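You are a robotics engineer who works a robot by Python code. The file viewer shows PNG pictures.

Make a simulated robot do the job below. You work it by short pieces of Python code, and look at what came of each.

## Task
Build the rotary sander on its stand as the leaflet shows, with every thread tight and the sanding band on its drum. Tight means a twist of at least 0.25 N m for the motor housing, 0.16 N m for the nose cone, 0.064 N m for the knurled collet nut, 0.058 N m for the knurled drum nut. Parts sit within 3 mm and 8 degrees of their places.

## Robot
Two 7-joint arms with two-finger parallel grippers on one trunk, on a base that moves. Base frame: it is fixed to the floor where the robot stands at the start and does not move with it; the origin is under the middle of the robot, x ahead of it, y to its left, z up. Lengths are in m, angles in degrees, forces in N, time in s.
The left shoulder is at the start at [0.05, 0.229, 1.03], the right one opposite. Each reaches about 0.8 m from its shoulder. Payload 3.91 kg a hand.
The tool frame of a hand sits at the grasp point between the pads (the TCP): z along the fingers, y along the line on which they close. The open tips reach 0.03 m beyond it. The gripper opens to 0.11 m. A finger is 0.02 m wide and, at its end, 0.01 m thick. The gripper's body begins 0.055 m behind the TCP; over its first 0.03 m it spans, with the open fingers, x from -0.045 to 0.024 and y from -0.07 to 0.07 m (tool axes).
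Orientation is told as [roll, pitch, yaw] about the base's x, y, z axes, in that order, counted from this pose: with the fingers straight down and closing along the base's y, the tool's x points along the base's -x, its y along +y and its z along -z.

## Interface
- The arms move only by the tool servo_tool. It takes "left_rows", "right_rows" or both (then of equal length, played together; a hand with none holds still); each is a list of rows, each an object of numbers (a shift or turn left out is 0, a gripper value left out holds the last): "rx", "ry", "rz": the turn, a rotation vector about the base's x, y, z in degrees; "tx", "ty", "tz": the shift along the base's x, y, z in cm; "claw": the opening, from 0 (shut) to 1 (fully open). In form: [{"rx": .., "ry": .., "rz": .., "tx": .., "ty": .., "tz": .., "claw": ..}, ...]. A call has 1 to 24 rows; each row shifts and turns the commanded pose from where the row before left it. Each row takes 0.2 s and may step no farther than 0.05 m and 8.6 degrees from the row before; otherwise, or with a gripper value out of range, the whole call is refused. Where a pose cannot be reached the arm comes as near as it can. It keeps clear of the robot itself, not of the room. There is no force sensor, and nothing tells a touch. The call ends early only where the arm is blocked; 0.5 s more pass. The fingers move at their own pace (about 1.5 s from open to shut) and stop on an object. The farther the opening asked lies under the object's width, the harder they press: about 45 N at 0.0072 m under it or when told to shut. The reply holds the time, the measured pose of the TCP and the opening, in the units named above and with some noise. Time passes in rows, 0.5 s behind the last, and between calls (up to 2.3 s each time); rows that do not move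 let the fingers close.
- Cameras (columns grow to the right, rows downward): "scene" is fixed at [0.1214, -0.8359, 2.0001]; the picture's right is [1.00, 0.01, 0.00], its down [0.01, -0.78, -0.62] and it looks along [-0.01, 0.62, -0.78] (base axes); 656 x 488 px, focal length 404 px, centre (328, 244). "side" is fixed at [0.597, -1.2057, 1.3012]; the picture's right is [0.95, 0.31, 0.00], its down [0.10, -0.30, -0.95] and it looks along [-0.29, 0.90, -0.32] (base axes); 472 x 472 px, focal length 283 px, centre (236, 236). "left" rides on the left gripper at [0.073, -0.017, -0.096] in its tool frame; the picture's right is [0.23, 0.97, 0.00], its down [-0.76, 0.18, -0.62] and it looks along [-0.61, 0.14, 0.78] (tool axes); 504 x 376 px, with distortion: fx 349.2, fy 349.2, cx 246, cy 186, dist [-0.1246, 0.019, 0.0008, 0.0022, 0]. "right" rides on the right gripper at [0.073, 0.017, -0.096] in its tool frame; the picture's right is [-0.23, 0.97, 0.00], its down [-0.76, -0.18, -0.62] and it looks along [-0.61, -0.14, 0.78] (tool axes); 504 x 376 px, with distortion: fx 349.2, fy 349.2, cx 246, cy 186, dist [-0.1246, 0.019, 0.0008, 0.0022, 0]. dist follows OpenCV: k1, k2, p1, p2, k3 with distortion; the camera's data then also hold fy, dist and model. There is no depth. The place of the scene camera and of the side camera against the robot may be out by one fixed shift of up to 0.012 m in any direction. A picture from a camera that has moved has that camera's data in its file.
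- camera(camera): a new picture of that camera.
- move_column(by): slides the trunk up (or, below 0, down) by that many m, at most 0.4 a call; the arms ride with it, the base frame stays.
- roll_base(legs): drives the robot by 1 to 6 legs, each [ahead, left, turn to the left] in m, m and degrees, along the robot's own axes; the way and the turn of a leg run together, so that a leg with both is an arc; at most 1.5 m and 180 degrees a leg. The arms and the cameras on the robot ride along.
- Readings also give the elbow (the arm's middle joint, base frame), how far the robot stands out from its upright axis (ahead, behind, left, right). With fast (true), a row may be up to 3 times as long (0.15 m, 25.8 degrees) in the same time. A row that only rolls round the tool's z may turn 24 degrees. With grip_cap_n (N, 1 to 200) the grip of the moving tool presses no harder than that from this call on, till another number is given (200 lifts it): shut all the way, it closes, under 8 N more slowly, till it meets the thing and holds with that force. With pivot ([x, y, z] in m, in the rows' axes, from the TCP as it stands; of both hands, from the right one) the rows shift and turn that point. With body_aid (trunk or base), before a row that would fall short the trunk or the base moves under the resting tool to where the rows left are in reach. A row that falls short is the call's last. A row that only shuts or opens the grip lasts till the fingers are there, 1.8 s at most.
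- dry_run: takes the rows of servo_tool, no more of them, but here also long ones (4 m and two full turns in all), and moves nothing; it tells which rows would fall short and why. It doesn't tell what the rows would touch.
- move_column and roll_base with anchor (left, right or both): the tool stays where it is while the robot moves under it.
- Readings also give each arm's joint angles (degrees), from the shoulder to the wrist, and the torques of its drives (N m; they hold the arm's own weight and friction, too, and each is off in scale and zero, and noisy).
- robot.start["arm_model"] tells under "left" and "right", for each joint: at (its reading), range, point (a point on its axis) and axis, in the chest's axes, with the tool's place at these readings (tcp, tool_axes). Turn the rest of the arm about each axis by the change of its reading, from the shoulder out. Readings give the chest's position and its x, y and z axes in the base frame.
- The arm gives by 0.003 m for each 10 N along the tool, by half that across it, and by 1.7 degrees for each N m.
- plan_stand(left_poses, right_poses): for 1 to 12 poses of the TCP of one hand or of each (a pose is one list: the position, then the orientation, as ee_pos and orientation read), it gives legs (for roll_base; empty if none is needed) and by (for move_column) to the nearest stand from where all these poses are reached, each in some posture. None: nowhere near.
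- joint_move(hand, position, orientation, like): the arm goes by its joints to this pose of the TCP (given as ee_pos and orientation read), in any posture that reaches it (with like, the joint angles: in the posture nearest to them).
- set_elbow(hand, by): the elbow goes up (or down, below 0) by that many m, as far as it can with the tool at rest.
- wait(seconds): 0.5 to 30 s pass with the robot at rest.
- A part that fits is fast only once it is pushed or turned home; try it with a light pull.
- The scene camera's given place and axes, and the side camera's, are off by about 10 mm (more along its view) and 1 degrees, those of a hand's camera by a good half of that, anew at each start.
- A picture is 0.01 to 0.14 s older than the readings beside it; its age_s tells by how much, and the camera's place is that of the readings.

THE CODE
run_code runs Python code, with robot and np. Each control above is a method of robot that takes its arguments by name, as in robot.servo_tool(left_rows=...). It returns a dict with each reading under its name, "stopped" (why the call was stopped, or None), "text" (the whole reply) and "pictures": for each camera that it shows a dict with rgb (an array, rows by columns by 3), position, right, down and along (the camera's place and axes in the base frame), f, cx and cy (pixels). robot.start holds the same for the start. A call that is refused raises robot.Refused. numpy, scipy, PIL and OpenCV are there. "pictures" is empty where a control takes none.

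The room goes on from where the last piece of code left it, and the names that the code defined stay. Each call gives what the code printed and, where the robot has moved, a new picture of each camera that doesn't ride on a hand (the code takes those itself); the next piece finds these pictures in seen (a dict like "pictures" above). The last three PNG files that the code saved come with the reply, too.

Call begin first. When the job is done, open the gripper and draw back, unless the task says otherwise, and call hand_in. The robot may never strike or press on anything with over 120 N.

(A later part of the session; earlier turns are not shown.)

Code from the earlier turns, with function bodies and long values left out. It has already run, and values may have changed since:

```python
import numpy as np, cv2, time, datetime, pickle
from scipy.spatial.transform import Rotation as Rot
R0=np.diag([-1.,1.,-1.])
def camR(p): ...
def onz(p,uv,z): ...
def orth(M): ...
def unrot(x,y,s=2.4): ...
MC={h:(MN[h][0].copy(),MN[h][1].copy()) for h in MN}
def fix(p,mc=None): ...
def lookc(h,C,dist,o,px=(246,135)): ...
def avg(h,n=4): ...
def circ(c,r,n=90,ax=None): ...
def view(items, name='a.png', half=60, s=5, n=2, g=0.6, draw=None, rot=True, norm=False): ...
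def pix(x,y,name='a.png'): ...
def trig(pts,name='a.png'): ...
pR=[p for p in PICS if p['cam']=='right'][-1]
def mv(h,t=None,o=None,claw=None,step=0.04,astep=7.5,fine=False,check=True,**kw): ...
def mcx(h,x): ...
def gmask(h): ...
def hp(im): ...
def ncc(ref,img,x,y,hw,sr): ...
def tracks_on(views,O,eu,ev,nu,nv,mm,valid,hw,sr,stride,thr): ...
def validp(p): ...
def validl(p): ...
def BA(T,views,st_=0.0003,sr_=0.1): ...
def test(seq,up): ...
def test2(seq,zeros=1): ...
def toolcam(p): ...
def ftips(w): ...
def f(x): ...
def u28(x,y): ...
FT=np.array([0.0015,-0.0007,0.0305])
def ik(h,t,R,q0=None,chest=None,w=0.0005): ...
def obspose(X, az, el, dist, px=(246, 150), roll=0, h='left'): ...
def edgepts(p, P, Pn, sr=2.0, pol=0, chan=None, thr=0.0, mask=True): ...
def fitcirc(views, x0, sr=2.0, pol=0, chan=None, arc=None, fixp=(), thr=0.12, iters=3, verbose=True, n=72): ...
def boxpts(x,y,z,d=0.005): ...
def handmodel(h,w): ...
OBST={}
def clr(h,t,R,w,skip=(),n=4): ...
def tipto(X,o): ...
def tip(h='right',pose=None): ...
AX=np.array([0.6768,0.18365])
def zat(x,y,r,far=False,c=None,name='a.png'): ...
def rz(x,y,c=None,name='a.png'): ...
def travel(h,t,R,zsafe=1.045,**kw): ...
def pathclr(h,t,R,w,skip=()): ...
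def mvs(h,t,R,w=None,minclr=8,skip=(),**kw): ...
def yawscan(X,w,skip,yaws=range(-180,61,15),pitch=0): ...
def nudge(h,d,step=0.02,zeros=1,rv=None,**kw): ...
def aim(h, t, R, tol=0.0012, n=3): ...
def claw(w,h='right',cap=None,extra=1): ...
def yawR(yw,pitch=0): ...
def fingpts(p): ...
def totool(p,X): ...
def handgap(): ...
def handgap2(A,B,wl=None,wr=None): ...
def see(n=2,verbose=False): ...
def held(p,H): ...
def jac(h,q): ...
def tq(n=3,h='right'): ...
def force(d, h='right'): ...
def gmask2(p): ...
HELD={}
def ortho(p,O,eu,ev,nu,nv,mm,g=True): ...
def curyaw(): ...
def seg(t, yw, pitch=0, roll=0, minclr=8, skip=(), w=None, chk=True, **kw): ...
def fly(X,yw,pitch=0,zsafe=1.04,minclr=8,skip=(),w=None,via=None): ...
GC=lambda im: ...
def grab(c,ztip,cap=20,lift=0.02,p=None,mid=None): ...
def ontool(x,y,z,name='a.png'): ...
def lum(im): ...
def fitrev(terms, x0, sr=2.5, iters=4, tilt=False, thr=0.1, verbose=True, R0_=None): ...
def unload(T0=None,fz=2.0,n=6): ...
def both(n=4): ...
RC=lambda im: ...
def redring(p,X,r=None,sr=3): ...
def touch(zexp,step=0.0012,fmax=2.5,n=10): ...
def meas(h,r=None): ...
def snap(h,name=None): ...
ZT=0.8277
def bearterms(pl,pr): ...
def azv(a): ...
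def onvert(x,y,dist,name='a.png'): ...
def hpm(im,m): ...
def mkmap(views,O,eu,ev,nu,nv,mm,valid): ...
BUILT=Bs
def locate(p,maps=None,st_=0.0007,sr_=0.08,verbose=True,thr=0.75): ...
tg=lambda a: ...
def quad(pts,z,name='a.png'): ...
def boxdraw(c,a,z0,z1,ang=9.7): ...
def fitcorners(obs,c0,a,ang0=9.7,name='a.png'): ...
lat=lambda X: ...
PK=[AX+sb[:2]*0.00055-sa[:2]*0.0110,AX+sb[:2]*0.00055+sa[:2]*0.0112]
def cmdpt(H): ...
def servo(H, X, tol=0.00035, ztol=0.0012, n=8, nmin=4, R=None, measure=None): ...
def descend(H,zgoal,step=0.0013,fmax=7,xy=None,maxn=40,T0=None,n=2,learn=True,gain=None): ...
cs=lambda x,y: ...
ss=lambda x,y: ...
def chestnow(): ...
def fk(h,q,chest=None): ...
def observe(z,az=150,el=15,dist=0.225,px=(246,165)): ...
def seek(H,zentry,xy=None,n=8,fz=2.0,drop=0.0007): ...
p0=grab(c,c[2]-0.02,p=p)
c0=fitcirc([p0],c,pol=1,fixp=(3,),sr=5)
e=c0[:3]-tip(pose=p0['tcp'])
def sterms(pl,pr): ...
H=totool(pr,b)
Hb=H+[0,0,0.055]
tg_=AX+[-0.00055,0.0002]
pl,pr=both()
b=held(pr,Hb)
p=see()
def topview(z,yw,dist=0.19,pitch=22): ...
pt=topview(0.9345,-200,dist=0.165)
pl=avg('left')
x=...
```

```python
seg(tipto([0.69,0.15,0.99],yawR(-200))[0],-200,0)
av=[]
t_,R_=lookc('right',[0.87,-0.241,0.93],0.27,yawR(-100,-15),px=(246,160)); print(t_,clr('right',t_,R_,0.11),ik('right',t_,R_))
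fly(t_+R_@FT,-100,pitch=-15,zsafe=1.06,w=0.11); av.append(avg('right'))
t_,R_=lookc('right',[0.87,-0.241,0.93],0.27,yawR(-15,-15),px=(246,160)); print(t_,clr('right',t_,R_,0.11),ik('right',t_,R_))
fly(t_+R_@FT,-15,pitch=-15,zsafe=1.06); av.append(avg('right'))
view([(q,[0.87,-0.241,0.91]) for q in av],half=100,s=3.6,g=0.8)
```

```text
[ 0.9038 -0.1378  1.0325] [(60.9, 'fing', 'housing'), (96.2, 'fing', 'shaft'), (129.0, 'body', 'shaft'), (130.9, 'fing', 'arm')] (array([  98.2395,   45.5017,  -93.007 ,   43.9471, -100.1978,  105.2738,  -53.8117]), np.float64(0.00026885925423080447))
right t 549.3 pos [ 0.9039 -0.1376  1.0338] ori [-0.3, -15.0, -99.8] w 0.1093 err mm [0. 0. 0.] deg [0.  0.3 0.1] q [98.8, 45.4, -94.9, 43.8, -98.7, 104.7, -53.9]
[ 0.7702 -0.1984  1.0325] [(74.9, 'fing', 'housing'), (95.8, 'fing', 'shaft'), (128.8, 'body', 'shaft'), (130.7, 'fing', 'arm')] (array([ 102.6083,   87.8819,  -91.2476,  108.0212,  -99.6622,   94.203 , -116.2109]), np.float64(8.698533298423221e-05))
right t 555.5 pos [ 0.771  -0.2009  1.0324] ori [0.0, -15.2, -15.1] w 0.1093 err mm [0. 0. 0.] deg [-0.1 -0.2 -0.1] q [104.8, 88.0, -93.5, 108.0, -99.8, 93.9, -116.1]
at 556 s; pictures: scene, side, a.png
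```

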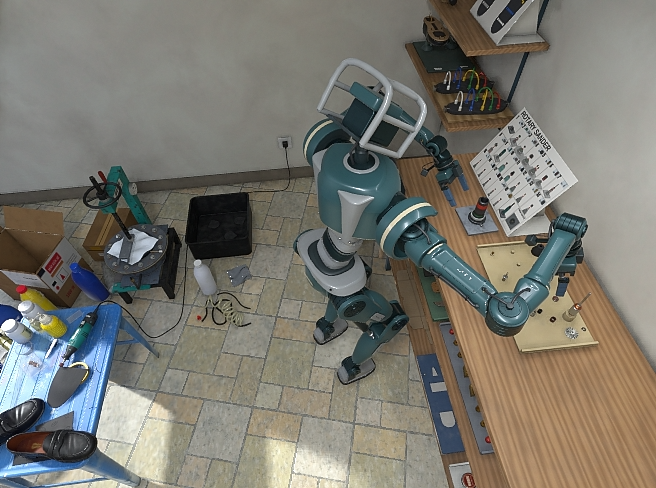

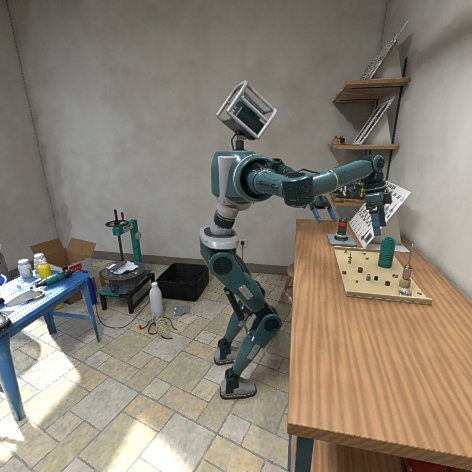

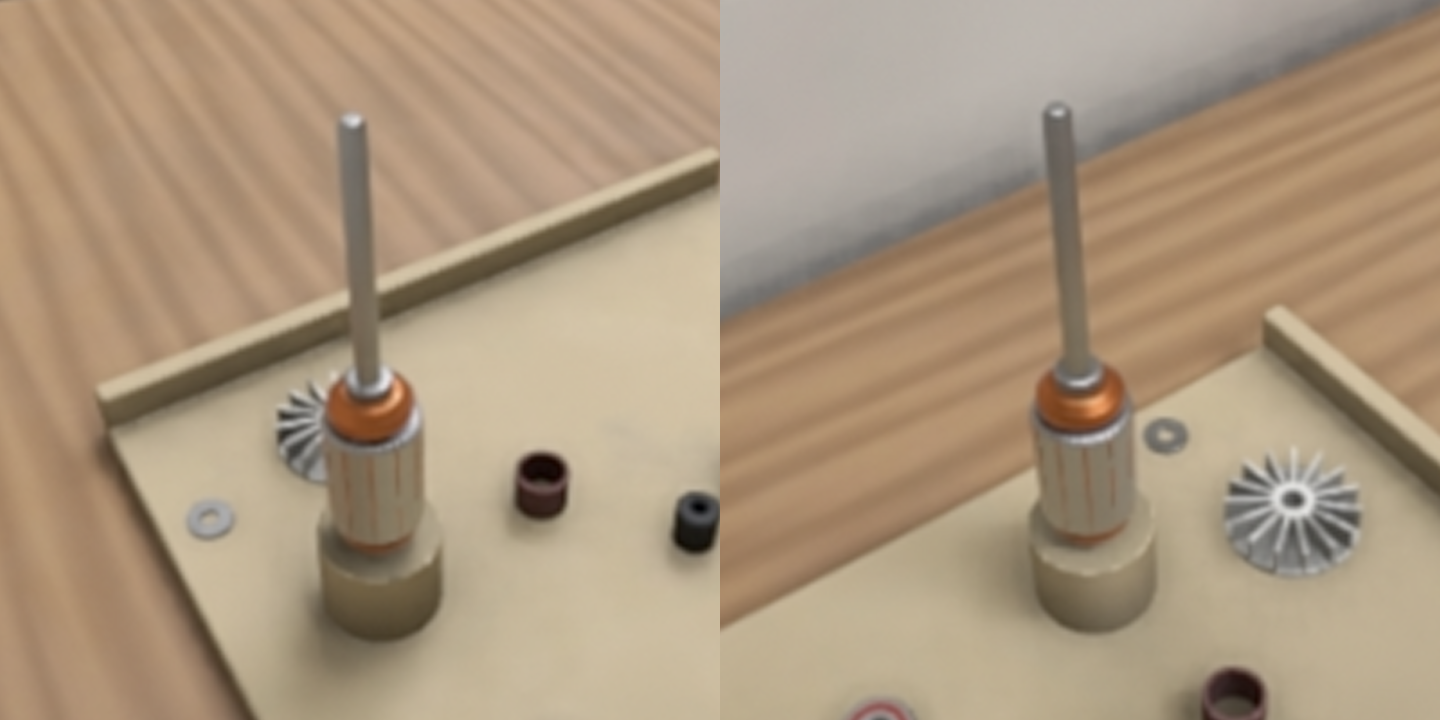

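```python
aT=trig([(351,120),(1057,110)]); aB=trig([(367.5,376),(1076,369)]); print('lean deg',np.degrees((aT-aB)[:2]/(aT-aB)[2]),'shaft r',rz(345,250,aT),rz(373,250,aT))
W_=trig([(210,518),(1166,436)]); print('fan',onz(*pix(1294,499),ZT+0.009))
OBST['washer']=(W_[0],W_[1],0.0065,0.83)
zt_=aT[2]-0.034; cxy=aB+(aT-aB)*(zt_+0.015-aB[2])/(aT-aB)[2]
fly([cxy[0],cxy[1],aT[2]+0.015],-100,zsafe=1.05,w=0.026,skip=['shaft'])
p=avg('right'); view([(p,aT)],'b.png',half=70,s=4,g=0.8,draw=[fingpts(p),np.array([aT,aB])])
```

```text
[ 0.8692 -0.2398  0.9759] res mm [1.11 1.11]
[ 0.8695 -0.2392  0.9072] res mm [0.9 0.9]
lean deg [-0.2822 -0.4805] shaft r (-2.55, 0.94261) (3.27, 0.94211)
[ 0.9044 -0.2814  0.828 ] res mm [1.25 1.25]
fan [ 0.8608 -0.2967  0.8367]
right t 564.8 pos [ 0.8702 -0.2417  1.0203] ori [-0.3, 0.2, -99.8] w 0.0254 err mm [0. 0. 0.] deg [0.2 0.3 0.2] q [101.7, 69.9, -95.7, 61.8, -88.7, 96.8, -58.4]
at 565 s; pictures: scene, side, b.png
```

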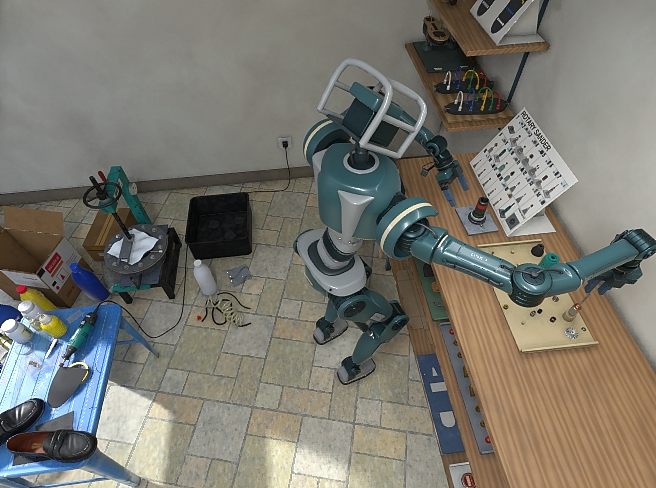

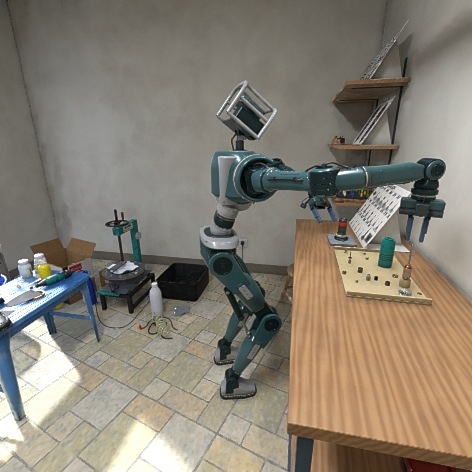

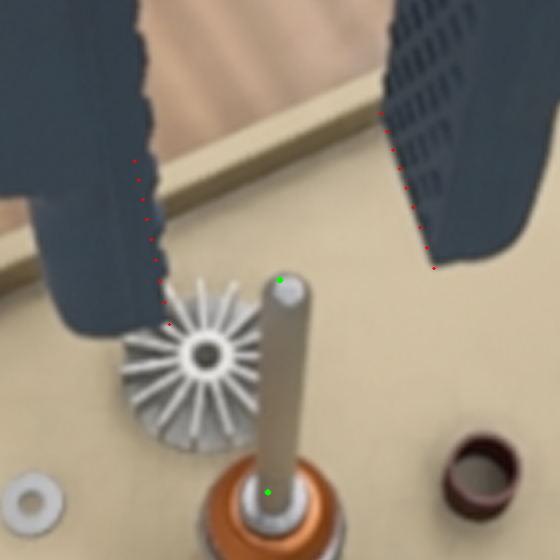

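```python
c=onz(*pix(288,291,'b.png'),aT[2]); print(c)
p0=grab(c,aT[2]-0.034,p=p)
view([(toolcam(p0),FT-[0,0,0.012])],half=70,s=5,g=0.8,draw=[np.array([FT-[0,0,z] for z in np.arange(-0.03,0.035,0.004)])])
```

```text
[ 0.8689 -0.2381  0.9759]
tip [ 0.8682 -0.2392  0.9438]
at 567 s; pictures: scene, side, a.png
```

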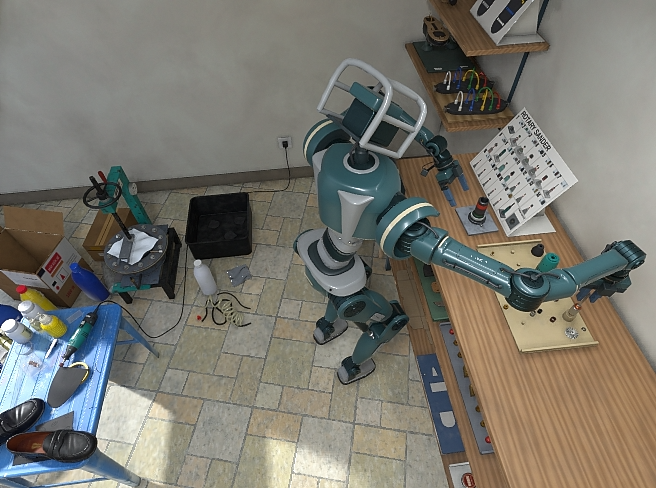

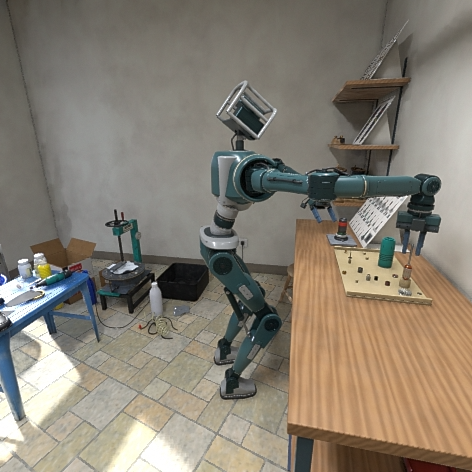

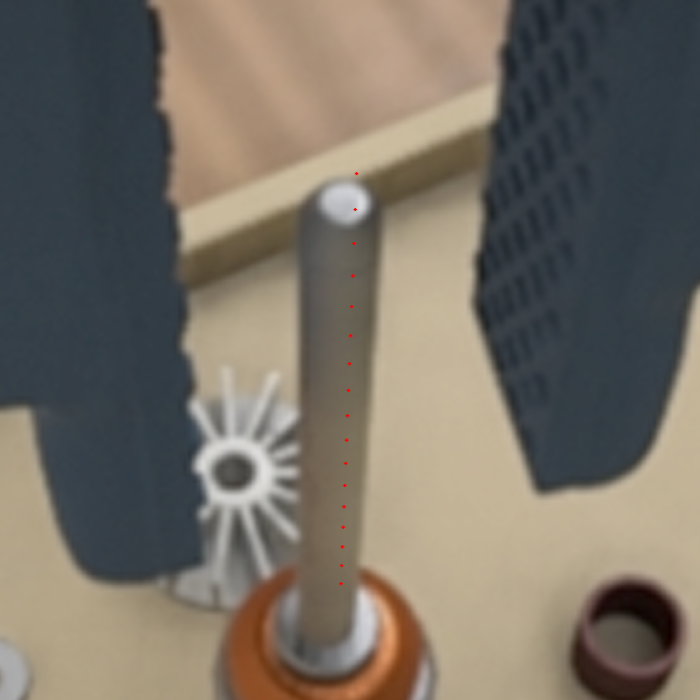

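```python
R=meas('right')[1]; nudge('right',R@np.array([0.0003,0.0007,0.0012])); T0=tq(3)
print(claw(0,cap=35,extra=3)); print(force(tq(3)-T0))
for i in range(3):
    nudge('right',[0,0,0.004],step=0.002); print(force(tq(2)-T0).round(1),tip())
nudge('right',[0,0,0.035],step=0.005); print(force(tq(3)-T0).round(1))
OBST['arm']=(0.8695,-0.239,0.017,0.853); del OBST['shaft']
H=FT+[0,0,-0.0335]; HELD['right']=[(H,0.004,H[2],H[2]+0.07),(H,0.012,H[2]+0.07,H[2]+0.15)]
p=avg('right'); view([(toolcam(p),FT+[0,0,0.01])],'b.png',half=80,s=3,g=0.8)
# bottom of the armature is about 0.115 under the tips; keep it above the housing (0.941)
fly([*AX,0.9345+0.018+0.115],-210,zsafe=1.12); print(handgap())
observe(0.965,el=10,dist=0.235)
pl,pr=both(); b=held(pr,H)
view([(pl,b-[0,0,0.10]),(pr,b-[0,0,0.08])],half=100,s=3.6,g=0.7,draw=[np.array([b-[0,0,z] for z in np.arange(0,0.151,0.005)])])
```

```text
0.0054
[-0.4962 -0.0216  0.1168]
[-0.6  0.9  2.1] [ 0.8685 -0.2381  0.9436]
[-0.3  0.5  2.9] [ 0.8696 -0.2387  0.9496]
[0.1 0.  2.2] [ 0.8706 -0.237   0.952 ]
[0.  0.1 1.8]
right t 586.6 pos [0.6762 0.1846 1.098 ] ori [0.1, 0.0, 150.3] w 0.0054 err mm [0. 0. 0.] deg [-0.1  0.   0.3] q [109.2, 25.1, -94.3, 80.2, -73.6, 96.8, 115.2]
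116.1
left t 588.5 pos [0.5836 0.2483 0.9937] ori [-9.0, -46.0, -29.9] w 0.1101 err mm [0. 0. 0.] deg [-0.1 -0.   0. ] q [94.3, 37.2, -100.3, 109.8, -89.4, 34.9, -171.5]
 loc [41, 138] corr mm [ 0.75  1.45 -1.42] deg [ 0.02 -0.15  0.1 ] med px 0.15
 loc [67, 58] corr mm [-1.27 -0.55 -0.4 ] deg [ 0.02  0.05 -0.02] med px 0.17
at 588 s; pictures: scene, side, b.png, a.png
```

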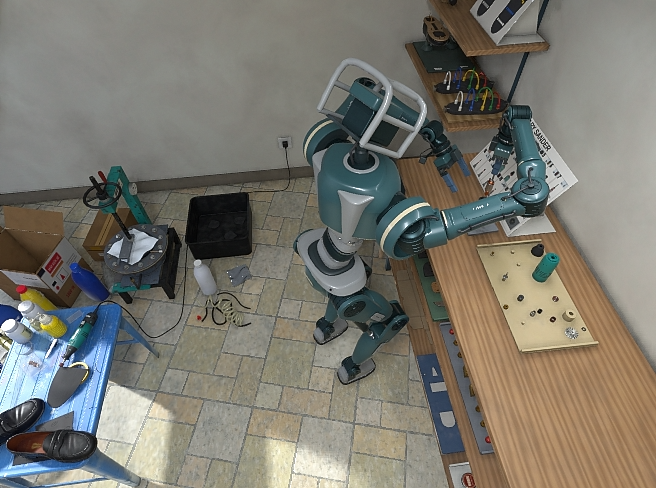

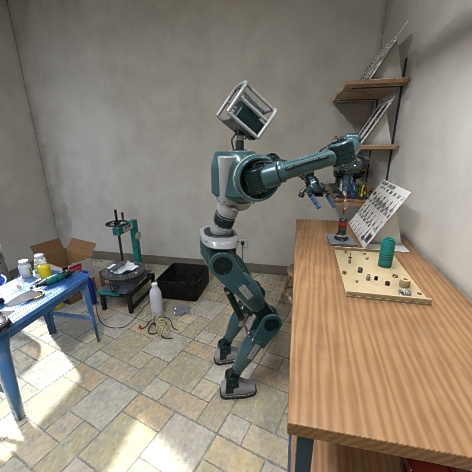

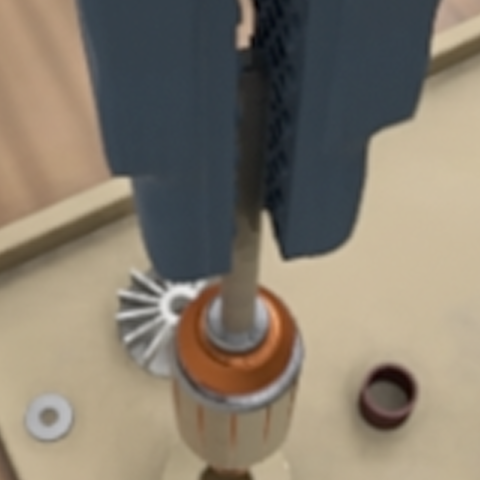

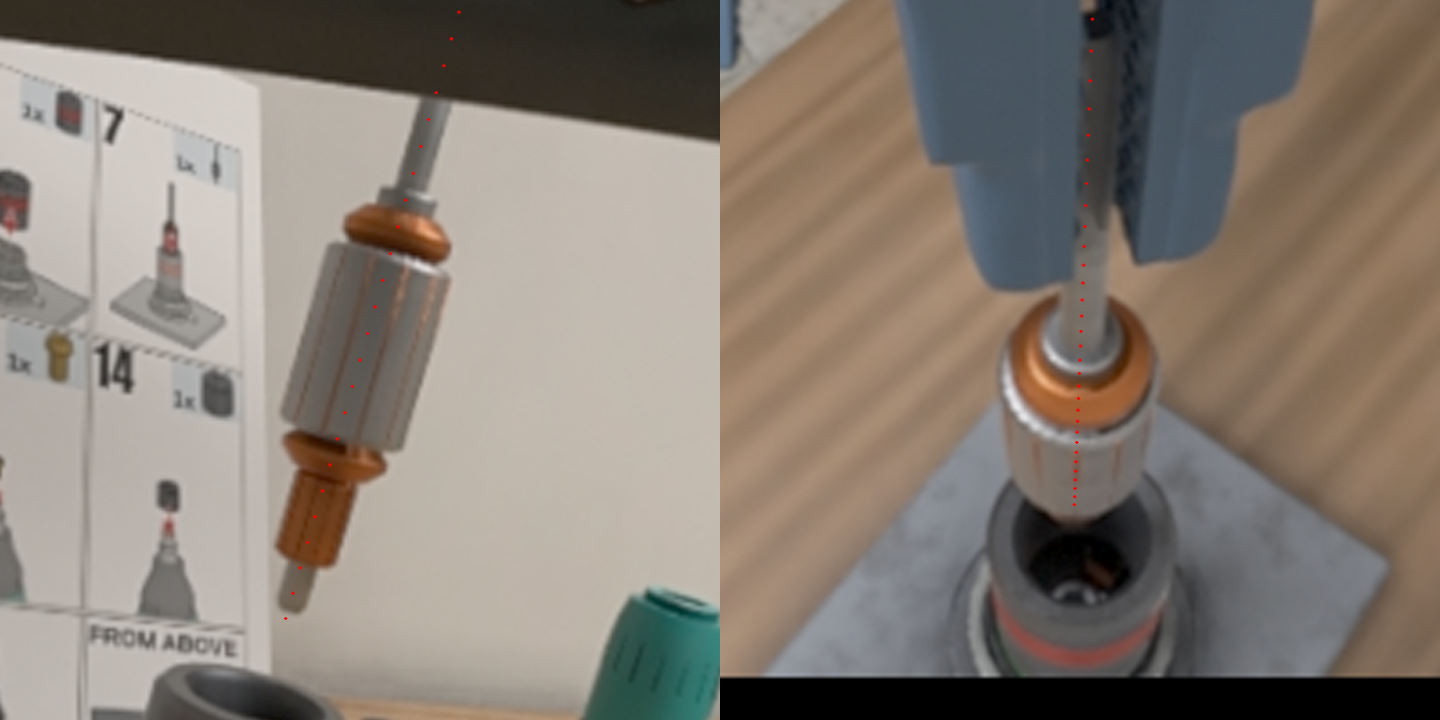

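```python
def canon(p,pr):
    # picture p with its camera given in the right hand's frame (z up, as for yaw 0), origin at the TCP
    q=dict(fix(p)); t,R=pr['tcp']; M=R0@R.T; C=camR(q)
    q['position']=M@(q['position']-t); q['right'],q['down'],q['along']=(M@C).T; q['cam']='tool'; return q
prs=[(pl,pr)]
for yw in (-120,):
    seg(tipto([*AX,tip()[2]],yawR(yw))[0],yw); prs.append(both())
def aterms(q): return [(q,'s',(0.039,0.068),0.0116,s_,0) for s_ in(1,-1)]+[(q,'s',(0.011,0.025),0.0056,s_,0) for s_ in(1,-1)]+[(q,'s',(0.085,0.097),0.003,s_,0) for s_ in(1,-1)]+[(q,'s',(0.002,0.008),0.003,s_,0) for s_ in(1,-1)]
cs_=[canon(a,b_) for a,b_ in prs]
x0=R0@(H+[0,0,0.149])
x=fitrev(aterms(cs_[0])+aterms(cs_[1])+[(q,'c',0.0,0.002,(0,180),0) for q in cs_],x0,tilt=True,sr=3); print(x[:3]-R0@FT)
Rr=Rot.from_rotvec([x[3],x[4],0]).as_matrix()
view([(q,x[:3]+[0,0,0.045]) for q in cs_],half=90,s=4,g=0.7,draw=[x[:3]+np.array([[0,0,z] for z in np.arange(0,0.1,0.005)])@Rr.T])
```

```text
loc [42, 135] corr mm [ 1.01  1.5  -1.42] deg [ 0.07 -0.08 -0.01] med px 0.16
 loc [49, 0] corr mm [-0.37 -1.58  0.46] deg [-0.1   0.02  0.  ] med px 0.17
fit [-0.0024 -0.0006 -0.1456] tilt [-0.1  0. ] [(12, -0.13), (12, -0.25), (12, -0.5), (12, -0.37), (12, 0.18), (12, 0.26), (12, 0.12), (12, 0.38), (12, -0.12), (12, -0.19), (12, -0.49), (12, -0.51), (12, 0.19), (12, 0.25), (12, 0.14), (12, 0.3), (68, 0.38), (39, -0.12)]
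[-0.001   0.0001 -0.115 ]
at 591 s; pictures: scene, side, a.png
```

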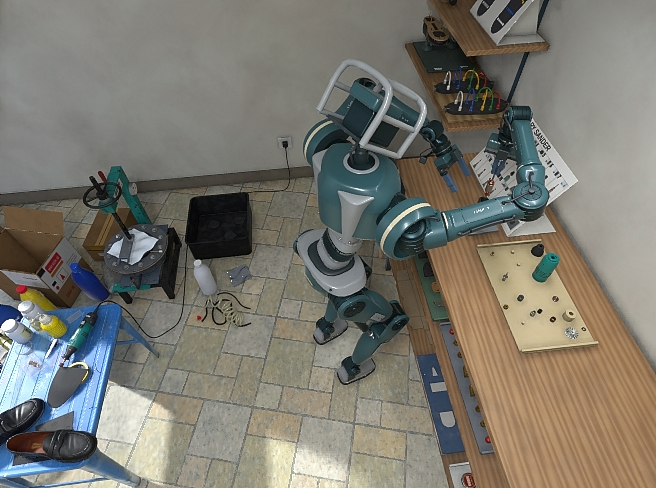

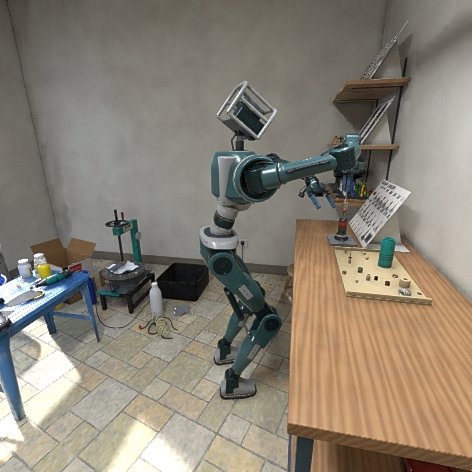

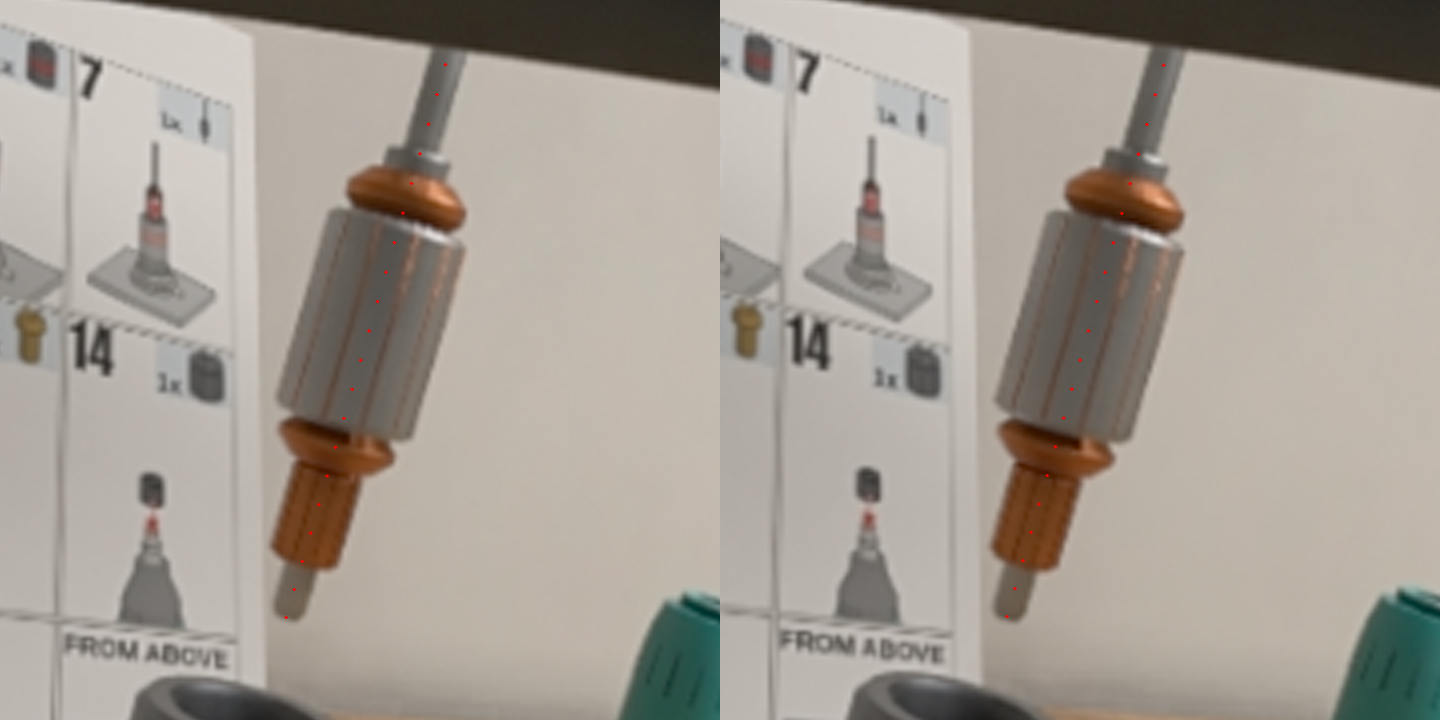

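```python
Hb=R0@(x[:3]-[0,0,0.0003]); print(Hb)
seg(tipto([*AX,tip()[2]],yawR(-210))[0],-210)
p=servo(Hb,[*AX,0.925],R=yawR(-210),n=6)
p=descend(Hb,0.8765,fmax=3,step=0.004)
```

```text
[ 0.0025 -0.0006  0.1458]
  err [  1.56   2.14 -26.35]  err [ 1.44 -1.2   1.28]  err [-0.9   1.35 -0.72]  err [-0.2   0.99  0.83]  err [-1.09  0.16 -0.35]  err [-0.91 -0.11  0.18]
  at [0.95 0.19] z 0.92462 lag 0.0 F [0. 0. 0.] w 0.0054
  at [0.08 0.22] z 0.92097 lag 0.4 F [0.1 0.1 0.1] w 0.0054
  at [ 0.23 -0.14] z 0.9152 lag -1.4 F [0.2 0.1 0. ] w 0.0054
  at [-0.3   0.01] z 0.91225 lag -0.4 F [ 0.  -0.  -0.1] w 0.0054
  at [-1.33  1.03] z 0.90862 lag 0.0 F [ 0.1 -0.   0.4] w 0.0054
  at [-0.09  0.04] z 0.90407 lag -0.5 F [0.1 0.  0.2] w 0.0054
  at [-0.    0.03] z 0.90048 lag -0.1 F [ 0.1  0.1 -0. ] w 0.0054
  at [0.1  0.01] z 0.89686 lag 0.2 F [-0.   0.2  0.1] w 0.0054
  at [1.22 0.02] z 0.8923 lag -0.3 F [-0.   0.1  0.6] w 0.0054
  at [1.35 0.25] z 0.88766 lag -1.0 F [-0.   0.1 -0.2] w 0.0054
  at [1.43 0.26] z 0.88414 lag -0.5 F [0.  0.1 0.4] w 0.0054
  at [0.6  0.21] z 0.88059 lag -0.0 F [-0.   0.1  0. ] w 0.0054
  at [ 0.15 -0.6 ] z 0.87592 lag -0.7 F [-0.4 -0.2  0. ] w 0.0054
  reached
at 612 s; pictures: scene, side
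```

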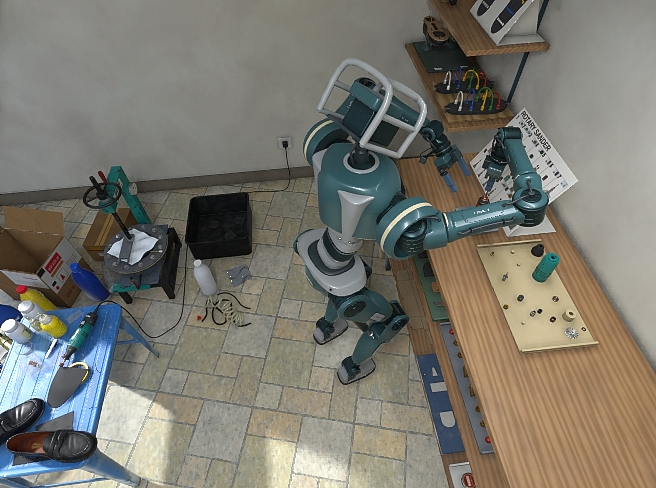

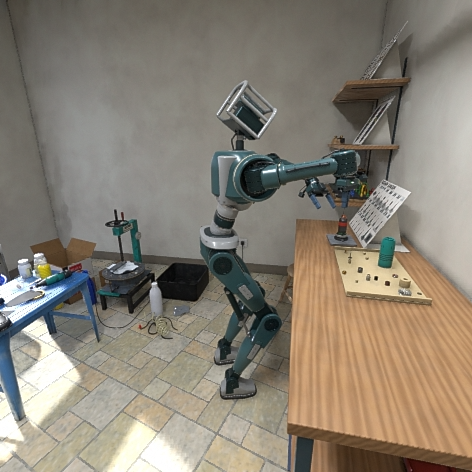

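```python
p=descend(Hb,0.86,fmax=5,step=0.0013)
pl,pr=both(); b=held(pr,Hb)
view([(pl,[*AX,0.95]),(pr,[*AX,0.945])],half=60,s=4.5,g=0.7)
```

```text
at [ 0.   -0.51] z 0.87591 lag 0.0 F [0. 0. 0.] w 0.0054
  at [ 0.03 -0.51] z 0.87594 lag 1.3 F [ 0.  -0.1 -0.1] w 0.0054
  at [-0.79 -0.4 ] z 0.87429 lag 1.0 F [ 0.1 -0.1 -0.5] w 0.0054
  at [-0.84  0.54] z 0.87349 lag 1.5 F [0.4 0.2 0.1] w 0.0054
  at [-0.34 -0.4 ] z 0.87183 lag 1.1 F [ 0.4  0.3 -0.5] w 0.0054
  at [-0.34 -0.38] z 0.86994 lag 0.5 F [0.4 0.1 0. ] w 0.0054
  at [-0.32 -0.4 ] z 0.86834 lag 0.2 F [ 0.5  0.2 -0.2] w 0.0054
  at [-0.2  -0.37] z 0.86774 lag 0.9 F [ 0.5  0.2 -0.5] w 0.0054
  at [-0.15 -0.33] z 0.86601 lag 0.5 F [ 0.4  0.3 -0. ] w 0.0054
  at [-0.01 -0.15] z 0.86521 lag 1.0 F [ 0.4  0.3 -3.7] w 0.0054
  at [-0.   -0.11] z 0.86523 lag 2.3 F [ 1.1  0.3 -6.3] w 0.0054
  blocked
 loc [40, 134] corr mm [ 1.08  1.41 -1.44] deg [ 0.08 -0.06  0.01] med px 0.14
 loc [91, 27] corr mm [-0.19  0.02 -0.43] deg [-0.04  0.05 -0.01] med px 0.12
at 624 s; pictures: scene, side, a.png
```

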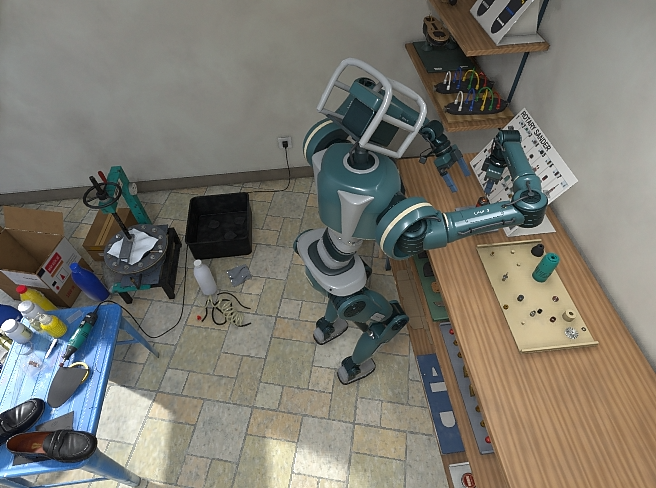

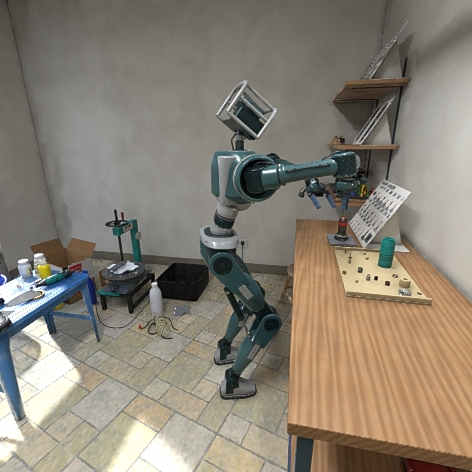

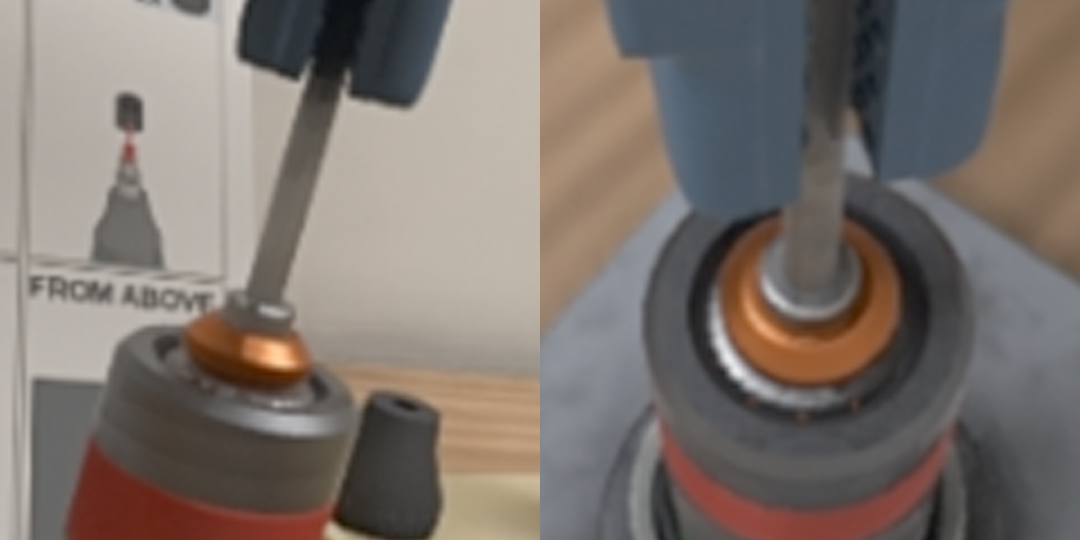

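```python
unload(fz=0.5); claw(0.03,extra=2); HELD['right']=[]; nudge('right',[0,0,0.055],step=0.008); claw(0.05)
BUILT.append((0.004,0.93,1.015)); BUILT.append((0.011,0.93,0.946)); OBST['spindle']=(*AX,0.004,1.015)
observe(0.995,el=12,dist=0.225)
pl,pr=both(); b=np.array([*AX,1.013])
view([(pl,b-[0,0,0.015]),(pr,b-[0,0,0.02])],half=45,s=8,g=0.7,draw=[np.array([b-[0,0,z] for z in np.arange(0,0.07,0.005)])])
```

```text
unload F [ 1.1  0.4 -6.3]
  unload F [ 0.3  0.1 -2. ]
left t 631.0 pos [0.5898 0.2425 1.0272] ori [-8.8, -44.1, -30.0] w 0.1101 err mm [0. 0. 0.] deg [-0.  -0.2  0.1] q [97.7, 34.8, -97.5, 107.5, -84.4, 40.4, -171.8]
 loc [0, 152] corr mm [ 1.38 -0.54 -0.36] deg [-0.01 -0.04 -0.  ] med px 0.09
 loc [76, 54] corr mm [-0.97 -0.32 -0.28] deg [ 0.03  0.07 -0.  ] med px 0.15
at 631 s; pictures: scene, side, a.png
```

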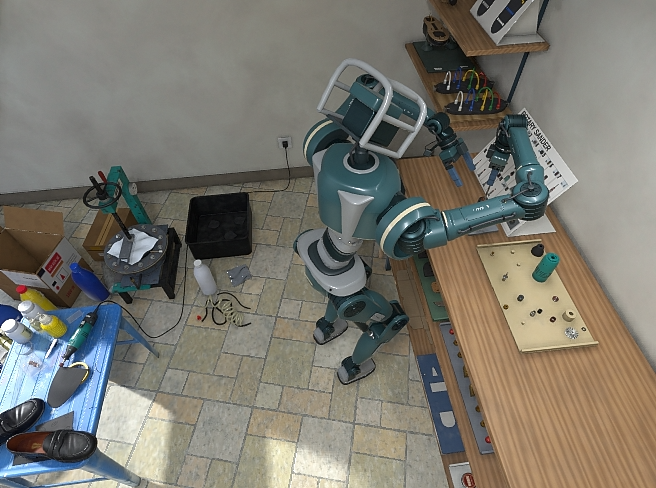

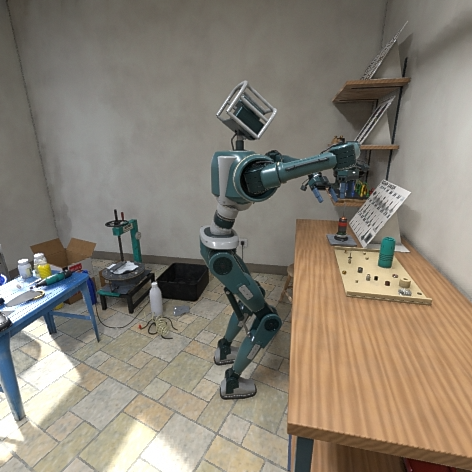

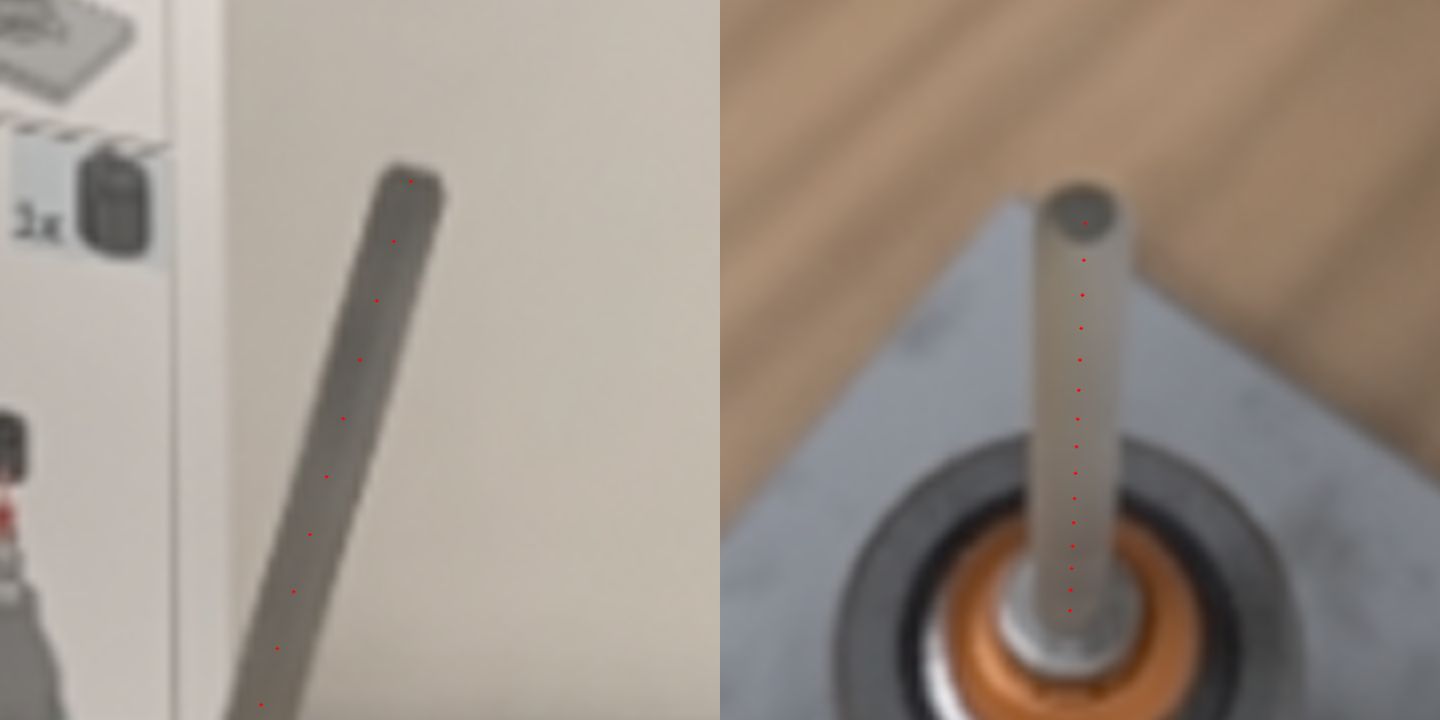

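```python
ST=trig([(414,172),(1082,212)])
r1=onz(fix(pR),unrot(722,372),0.838); r2=onz(fix(pR),unrot(866,630),0.838); print(r1,r2)
for i,a in enumerate(np.linspace(0,1,40)): q=r1+(r2-r1)*a; OBST['rim%d'%i]=(q[0],q[1],0.005,0.84)
OBST['fan']=(0.8608,-0.2967,0.019,0.837)
yawscan([0.8608,-0.2967,0.829],0.046,['fan'],range(-270,-30,20))
```

```text
[0.6765 0.1837 1.0138] res mm [0.01 0.01]
[ 0.9228 -0.3343  0.838 ] [ 0.6896 -0.3557  0.838 ]
-270 [(4.2, 'fing', 'washer'), (24.6, 'fing', 'rim4'), (24.9, 'fing', 'rim3')] ik 0.0 [  88.   73. -109.   59.  -79.   72.  104.]
-250 [(5.7, 'fing', 'washer'), (19.2, 'fing', 'rim16'), (19.3, 'fing', 'rim15')] ik 0.0 [  88.   73. -109.   59.  -79.   72.   84.]
-230 [(4.4, 'fing', 'washer'), (10.1, 'fing', 'rim14'), (10.3, 'fing', 'rim13')] ik 0.0 [  88.   73. -109.   59.  -79.   72.   64.]
-210 [(1.5, 'fing', 'arm'), (4.7, 'fing', 'rim12'), (4.9, 'fing', 'rim11')] ik 0.0 [  88.   73. -109.   59.  -79.   72.   44.]
-190 [(2.3, 'fing', 'arm'), (3.1, 'fing', 'rim10'), (3.2, 'fing', 'rim9')] ik 0.0 [  88.   73. -109.   59.  -79.   72.   24.]
-170 [(1.0, 'fing', 'arm'), (3.3, 'fing', 'rim11'), (3.8, 'fing', 'rim10')] ik 0.0 [  88.   73. -109.   59.  -79.   72.    4.]
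-150 [(2.8, 'fing', 'rim9'), (4.5, 'fing', 'rim8'), (5.1, 'fing', 'rim10')] ik 0.0 [  88.   73. -109.   59.  -79.   72.  -16.]
-130 [(6.6, 'fing', 'rim7'), (8.0, 'fing', 'rim6'), (8.1, 'fing', 'rim8')] ik 0.0 [  88.   73. -109.   58.  -79.   72.  -36.]
-110 [(12.4, 'fing', 'washer'), (13.9, 'fing', 'rim5'), (14.1, 'fing', 'rim4')] ik 0.0 [  88.   73. -109.   58.  -79.   72.  -56.]
-90 [(4.2, 'fing', 'washer'), (24.6, 'fing', 'rim4'), (24.9, 'fing', 'rim3')] ik 0.0 [  88.   73. -109.   58.  -79.   72.  -76.]
-70 [(5.7, 'fing', 'washer'), (19.2, 'fing', 'rim16'), (19.3, 'fing', 'rim15')] ik 0.0 [  88.   73. -109.   58.  -79.   72.  -96.]
-50 [(4.4, 'fing', 'washer'), (10.1, 'fing', 'rim14'), (10.3, 'fing', 'rim13')] ik 0.0 [  88.   73. -109.   58.  -79.   72. -116.]
at 631 s; pictures: none, as the robot has not moved
```

```python
fly([0.8608,-0.2967,0.86],-110,zsafe=1.07,w=0.048)
p=avg('right'); view([(p,[0.8608,-0.2967,0.836]),(av[1],[0.8608,-0.2967,0.834])],half=60,s=6,g=0.9,draw=[fingpts(p)])
```

```text
right t 639.7 pos [ 0.8618 -0.298   0.8921] ori [-0.2, -0.2, -109.9] w 0.0482 err mm [0. 0. 0.] deg [-0.1  0.3  0.1] q [84.8, 74.8, -97.2, 60.0, -85.1, 78.9, -55.3]
at 640 s; pictures: scene, side, a.png
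```

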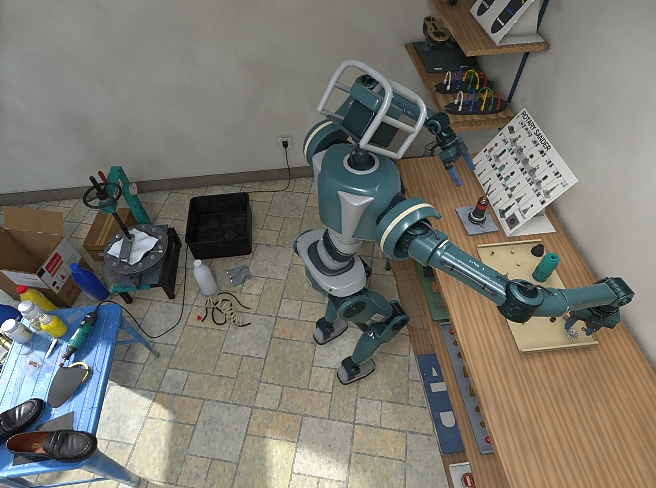

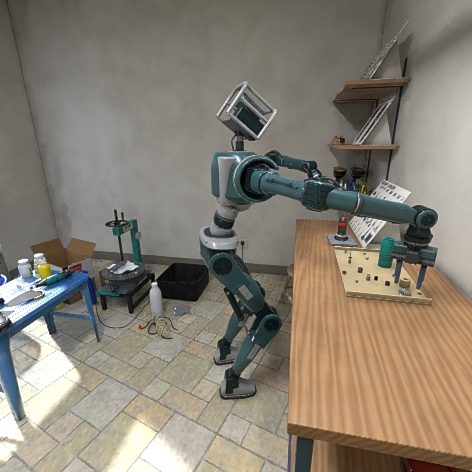

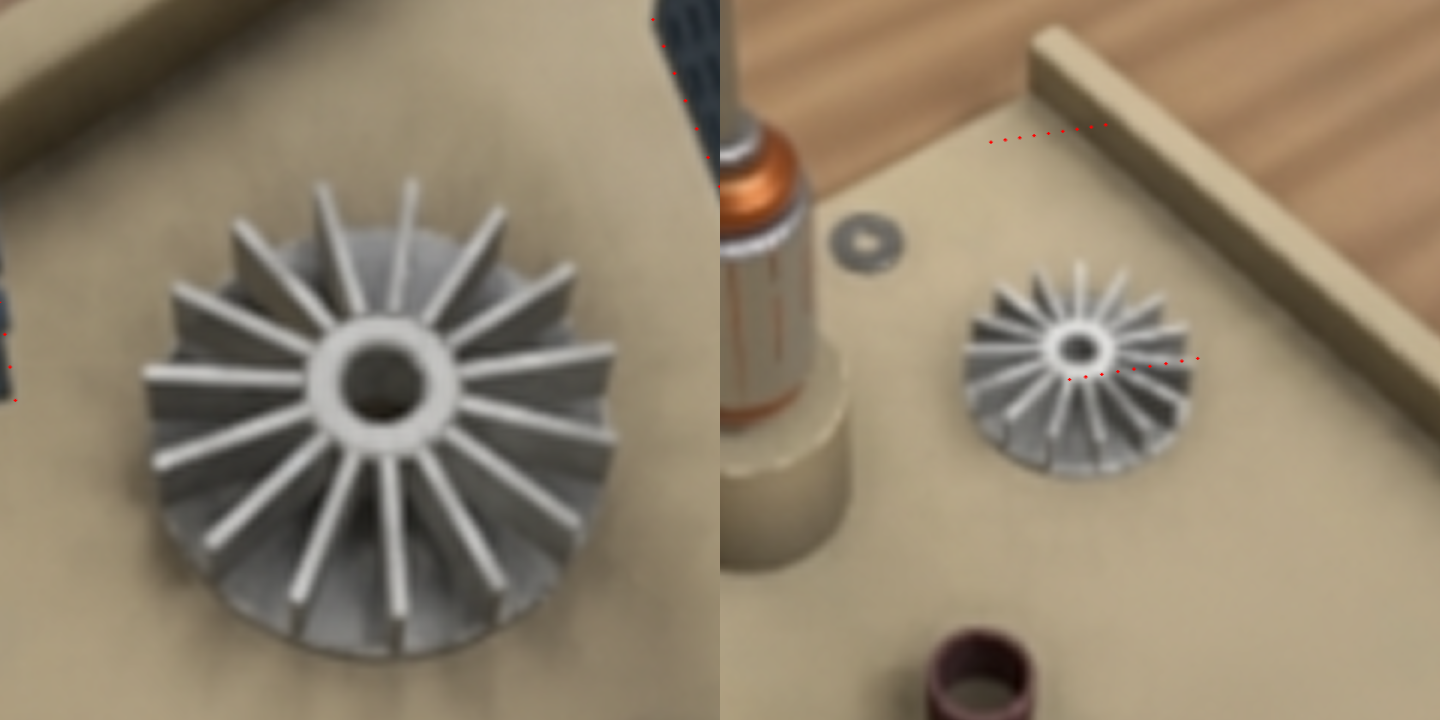

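```python
hub=trig([(383,383),(1079,348)]); c=onz(*pix(383,383),ZT+0.0105); print(c,'R',rz(144,372,c),rz(617,420,c),'bore',rz(340,383,c),rz(426,383,c),'bottom',zat(385,660,0.0185,c=c))
p0=grab(c,ZT+0.0015,p=p); c0=fitcirc([p0],[*c,0.0034],pol=1,fixp=(2,),sr=5); print(totool(p0,c0[:3])-FT)
e=c0[:3]-tip(pose=p0['tcp'])
if np.linalg.norm(e[:2])>0.001: nudge('right',[e[0],e[1],0])
print(claw(0,cap=20,extra=2)); nudge('right',[0,0,0.035],step=0.008); del OBST['fan']
H=FT+[0,0,-0.009]; HELD['right']=[(H,0.019,H[2],H[2]+0.011)]
fly([*AX,1.027],-210,zsafe=1.075); print(handgap())
pl,pr=both(); b=held(pr,H)
view([(pl,b-[0,0,0.01]),(pr,b-[0,0,0.003])],half=55,s=6.5,g=0.7,draw=[circ(b,0.0034,16),circ(b-[0,0,0.0105],0.0185,40),np.array([ST])])
```

```text
[ 0.8605 -0.2949  0.8374] res mm [1.27 1.27]
[ 0.861  -0.2932  0.8382] R (-17.97, 0.84639) (17.81, 0.84446) bore (-3.3, 0.83792) (3.28, 0.83911) bottom 0.82886
tip [ 0.8594 -0.2935  0.8292]
circle [ 0.8609 -0.2936  0.8382  0.0032] n 72 med px 0.12
[ 0.0004  0.0015 -0.009 ]
0.0358
right t 653.1 pos [0.6761 0.1847 1.0576] ori [0.0, 0.4, 149.7] w 0.0358 err mm [0. 0. 0.] deg [-0.2 -0.3 -0.3] q [104.2, 25.9, -92.9, 82.6, -78.1, 95.1, 117.4]
68.6
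 loc [0, 146] corr mm [ 1.43 -0.34 -0.24] deg [-0.04 -0.05  0.01] med px 0.1
 loc [81, 49] corr mm [-1.4  -0.05  0.27] deg [ 0.02  0.05 -0.05] med px 0.16
at 653 s; pictures: scene, side, a.png
```

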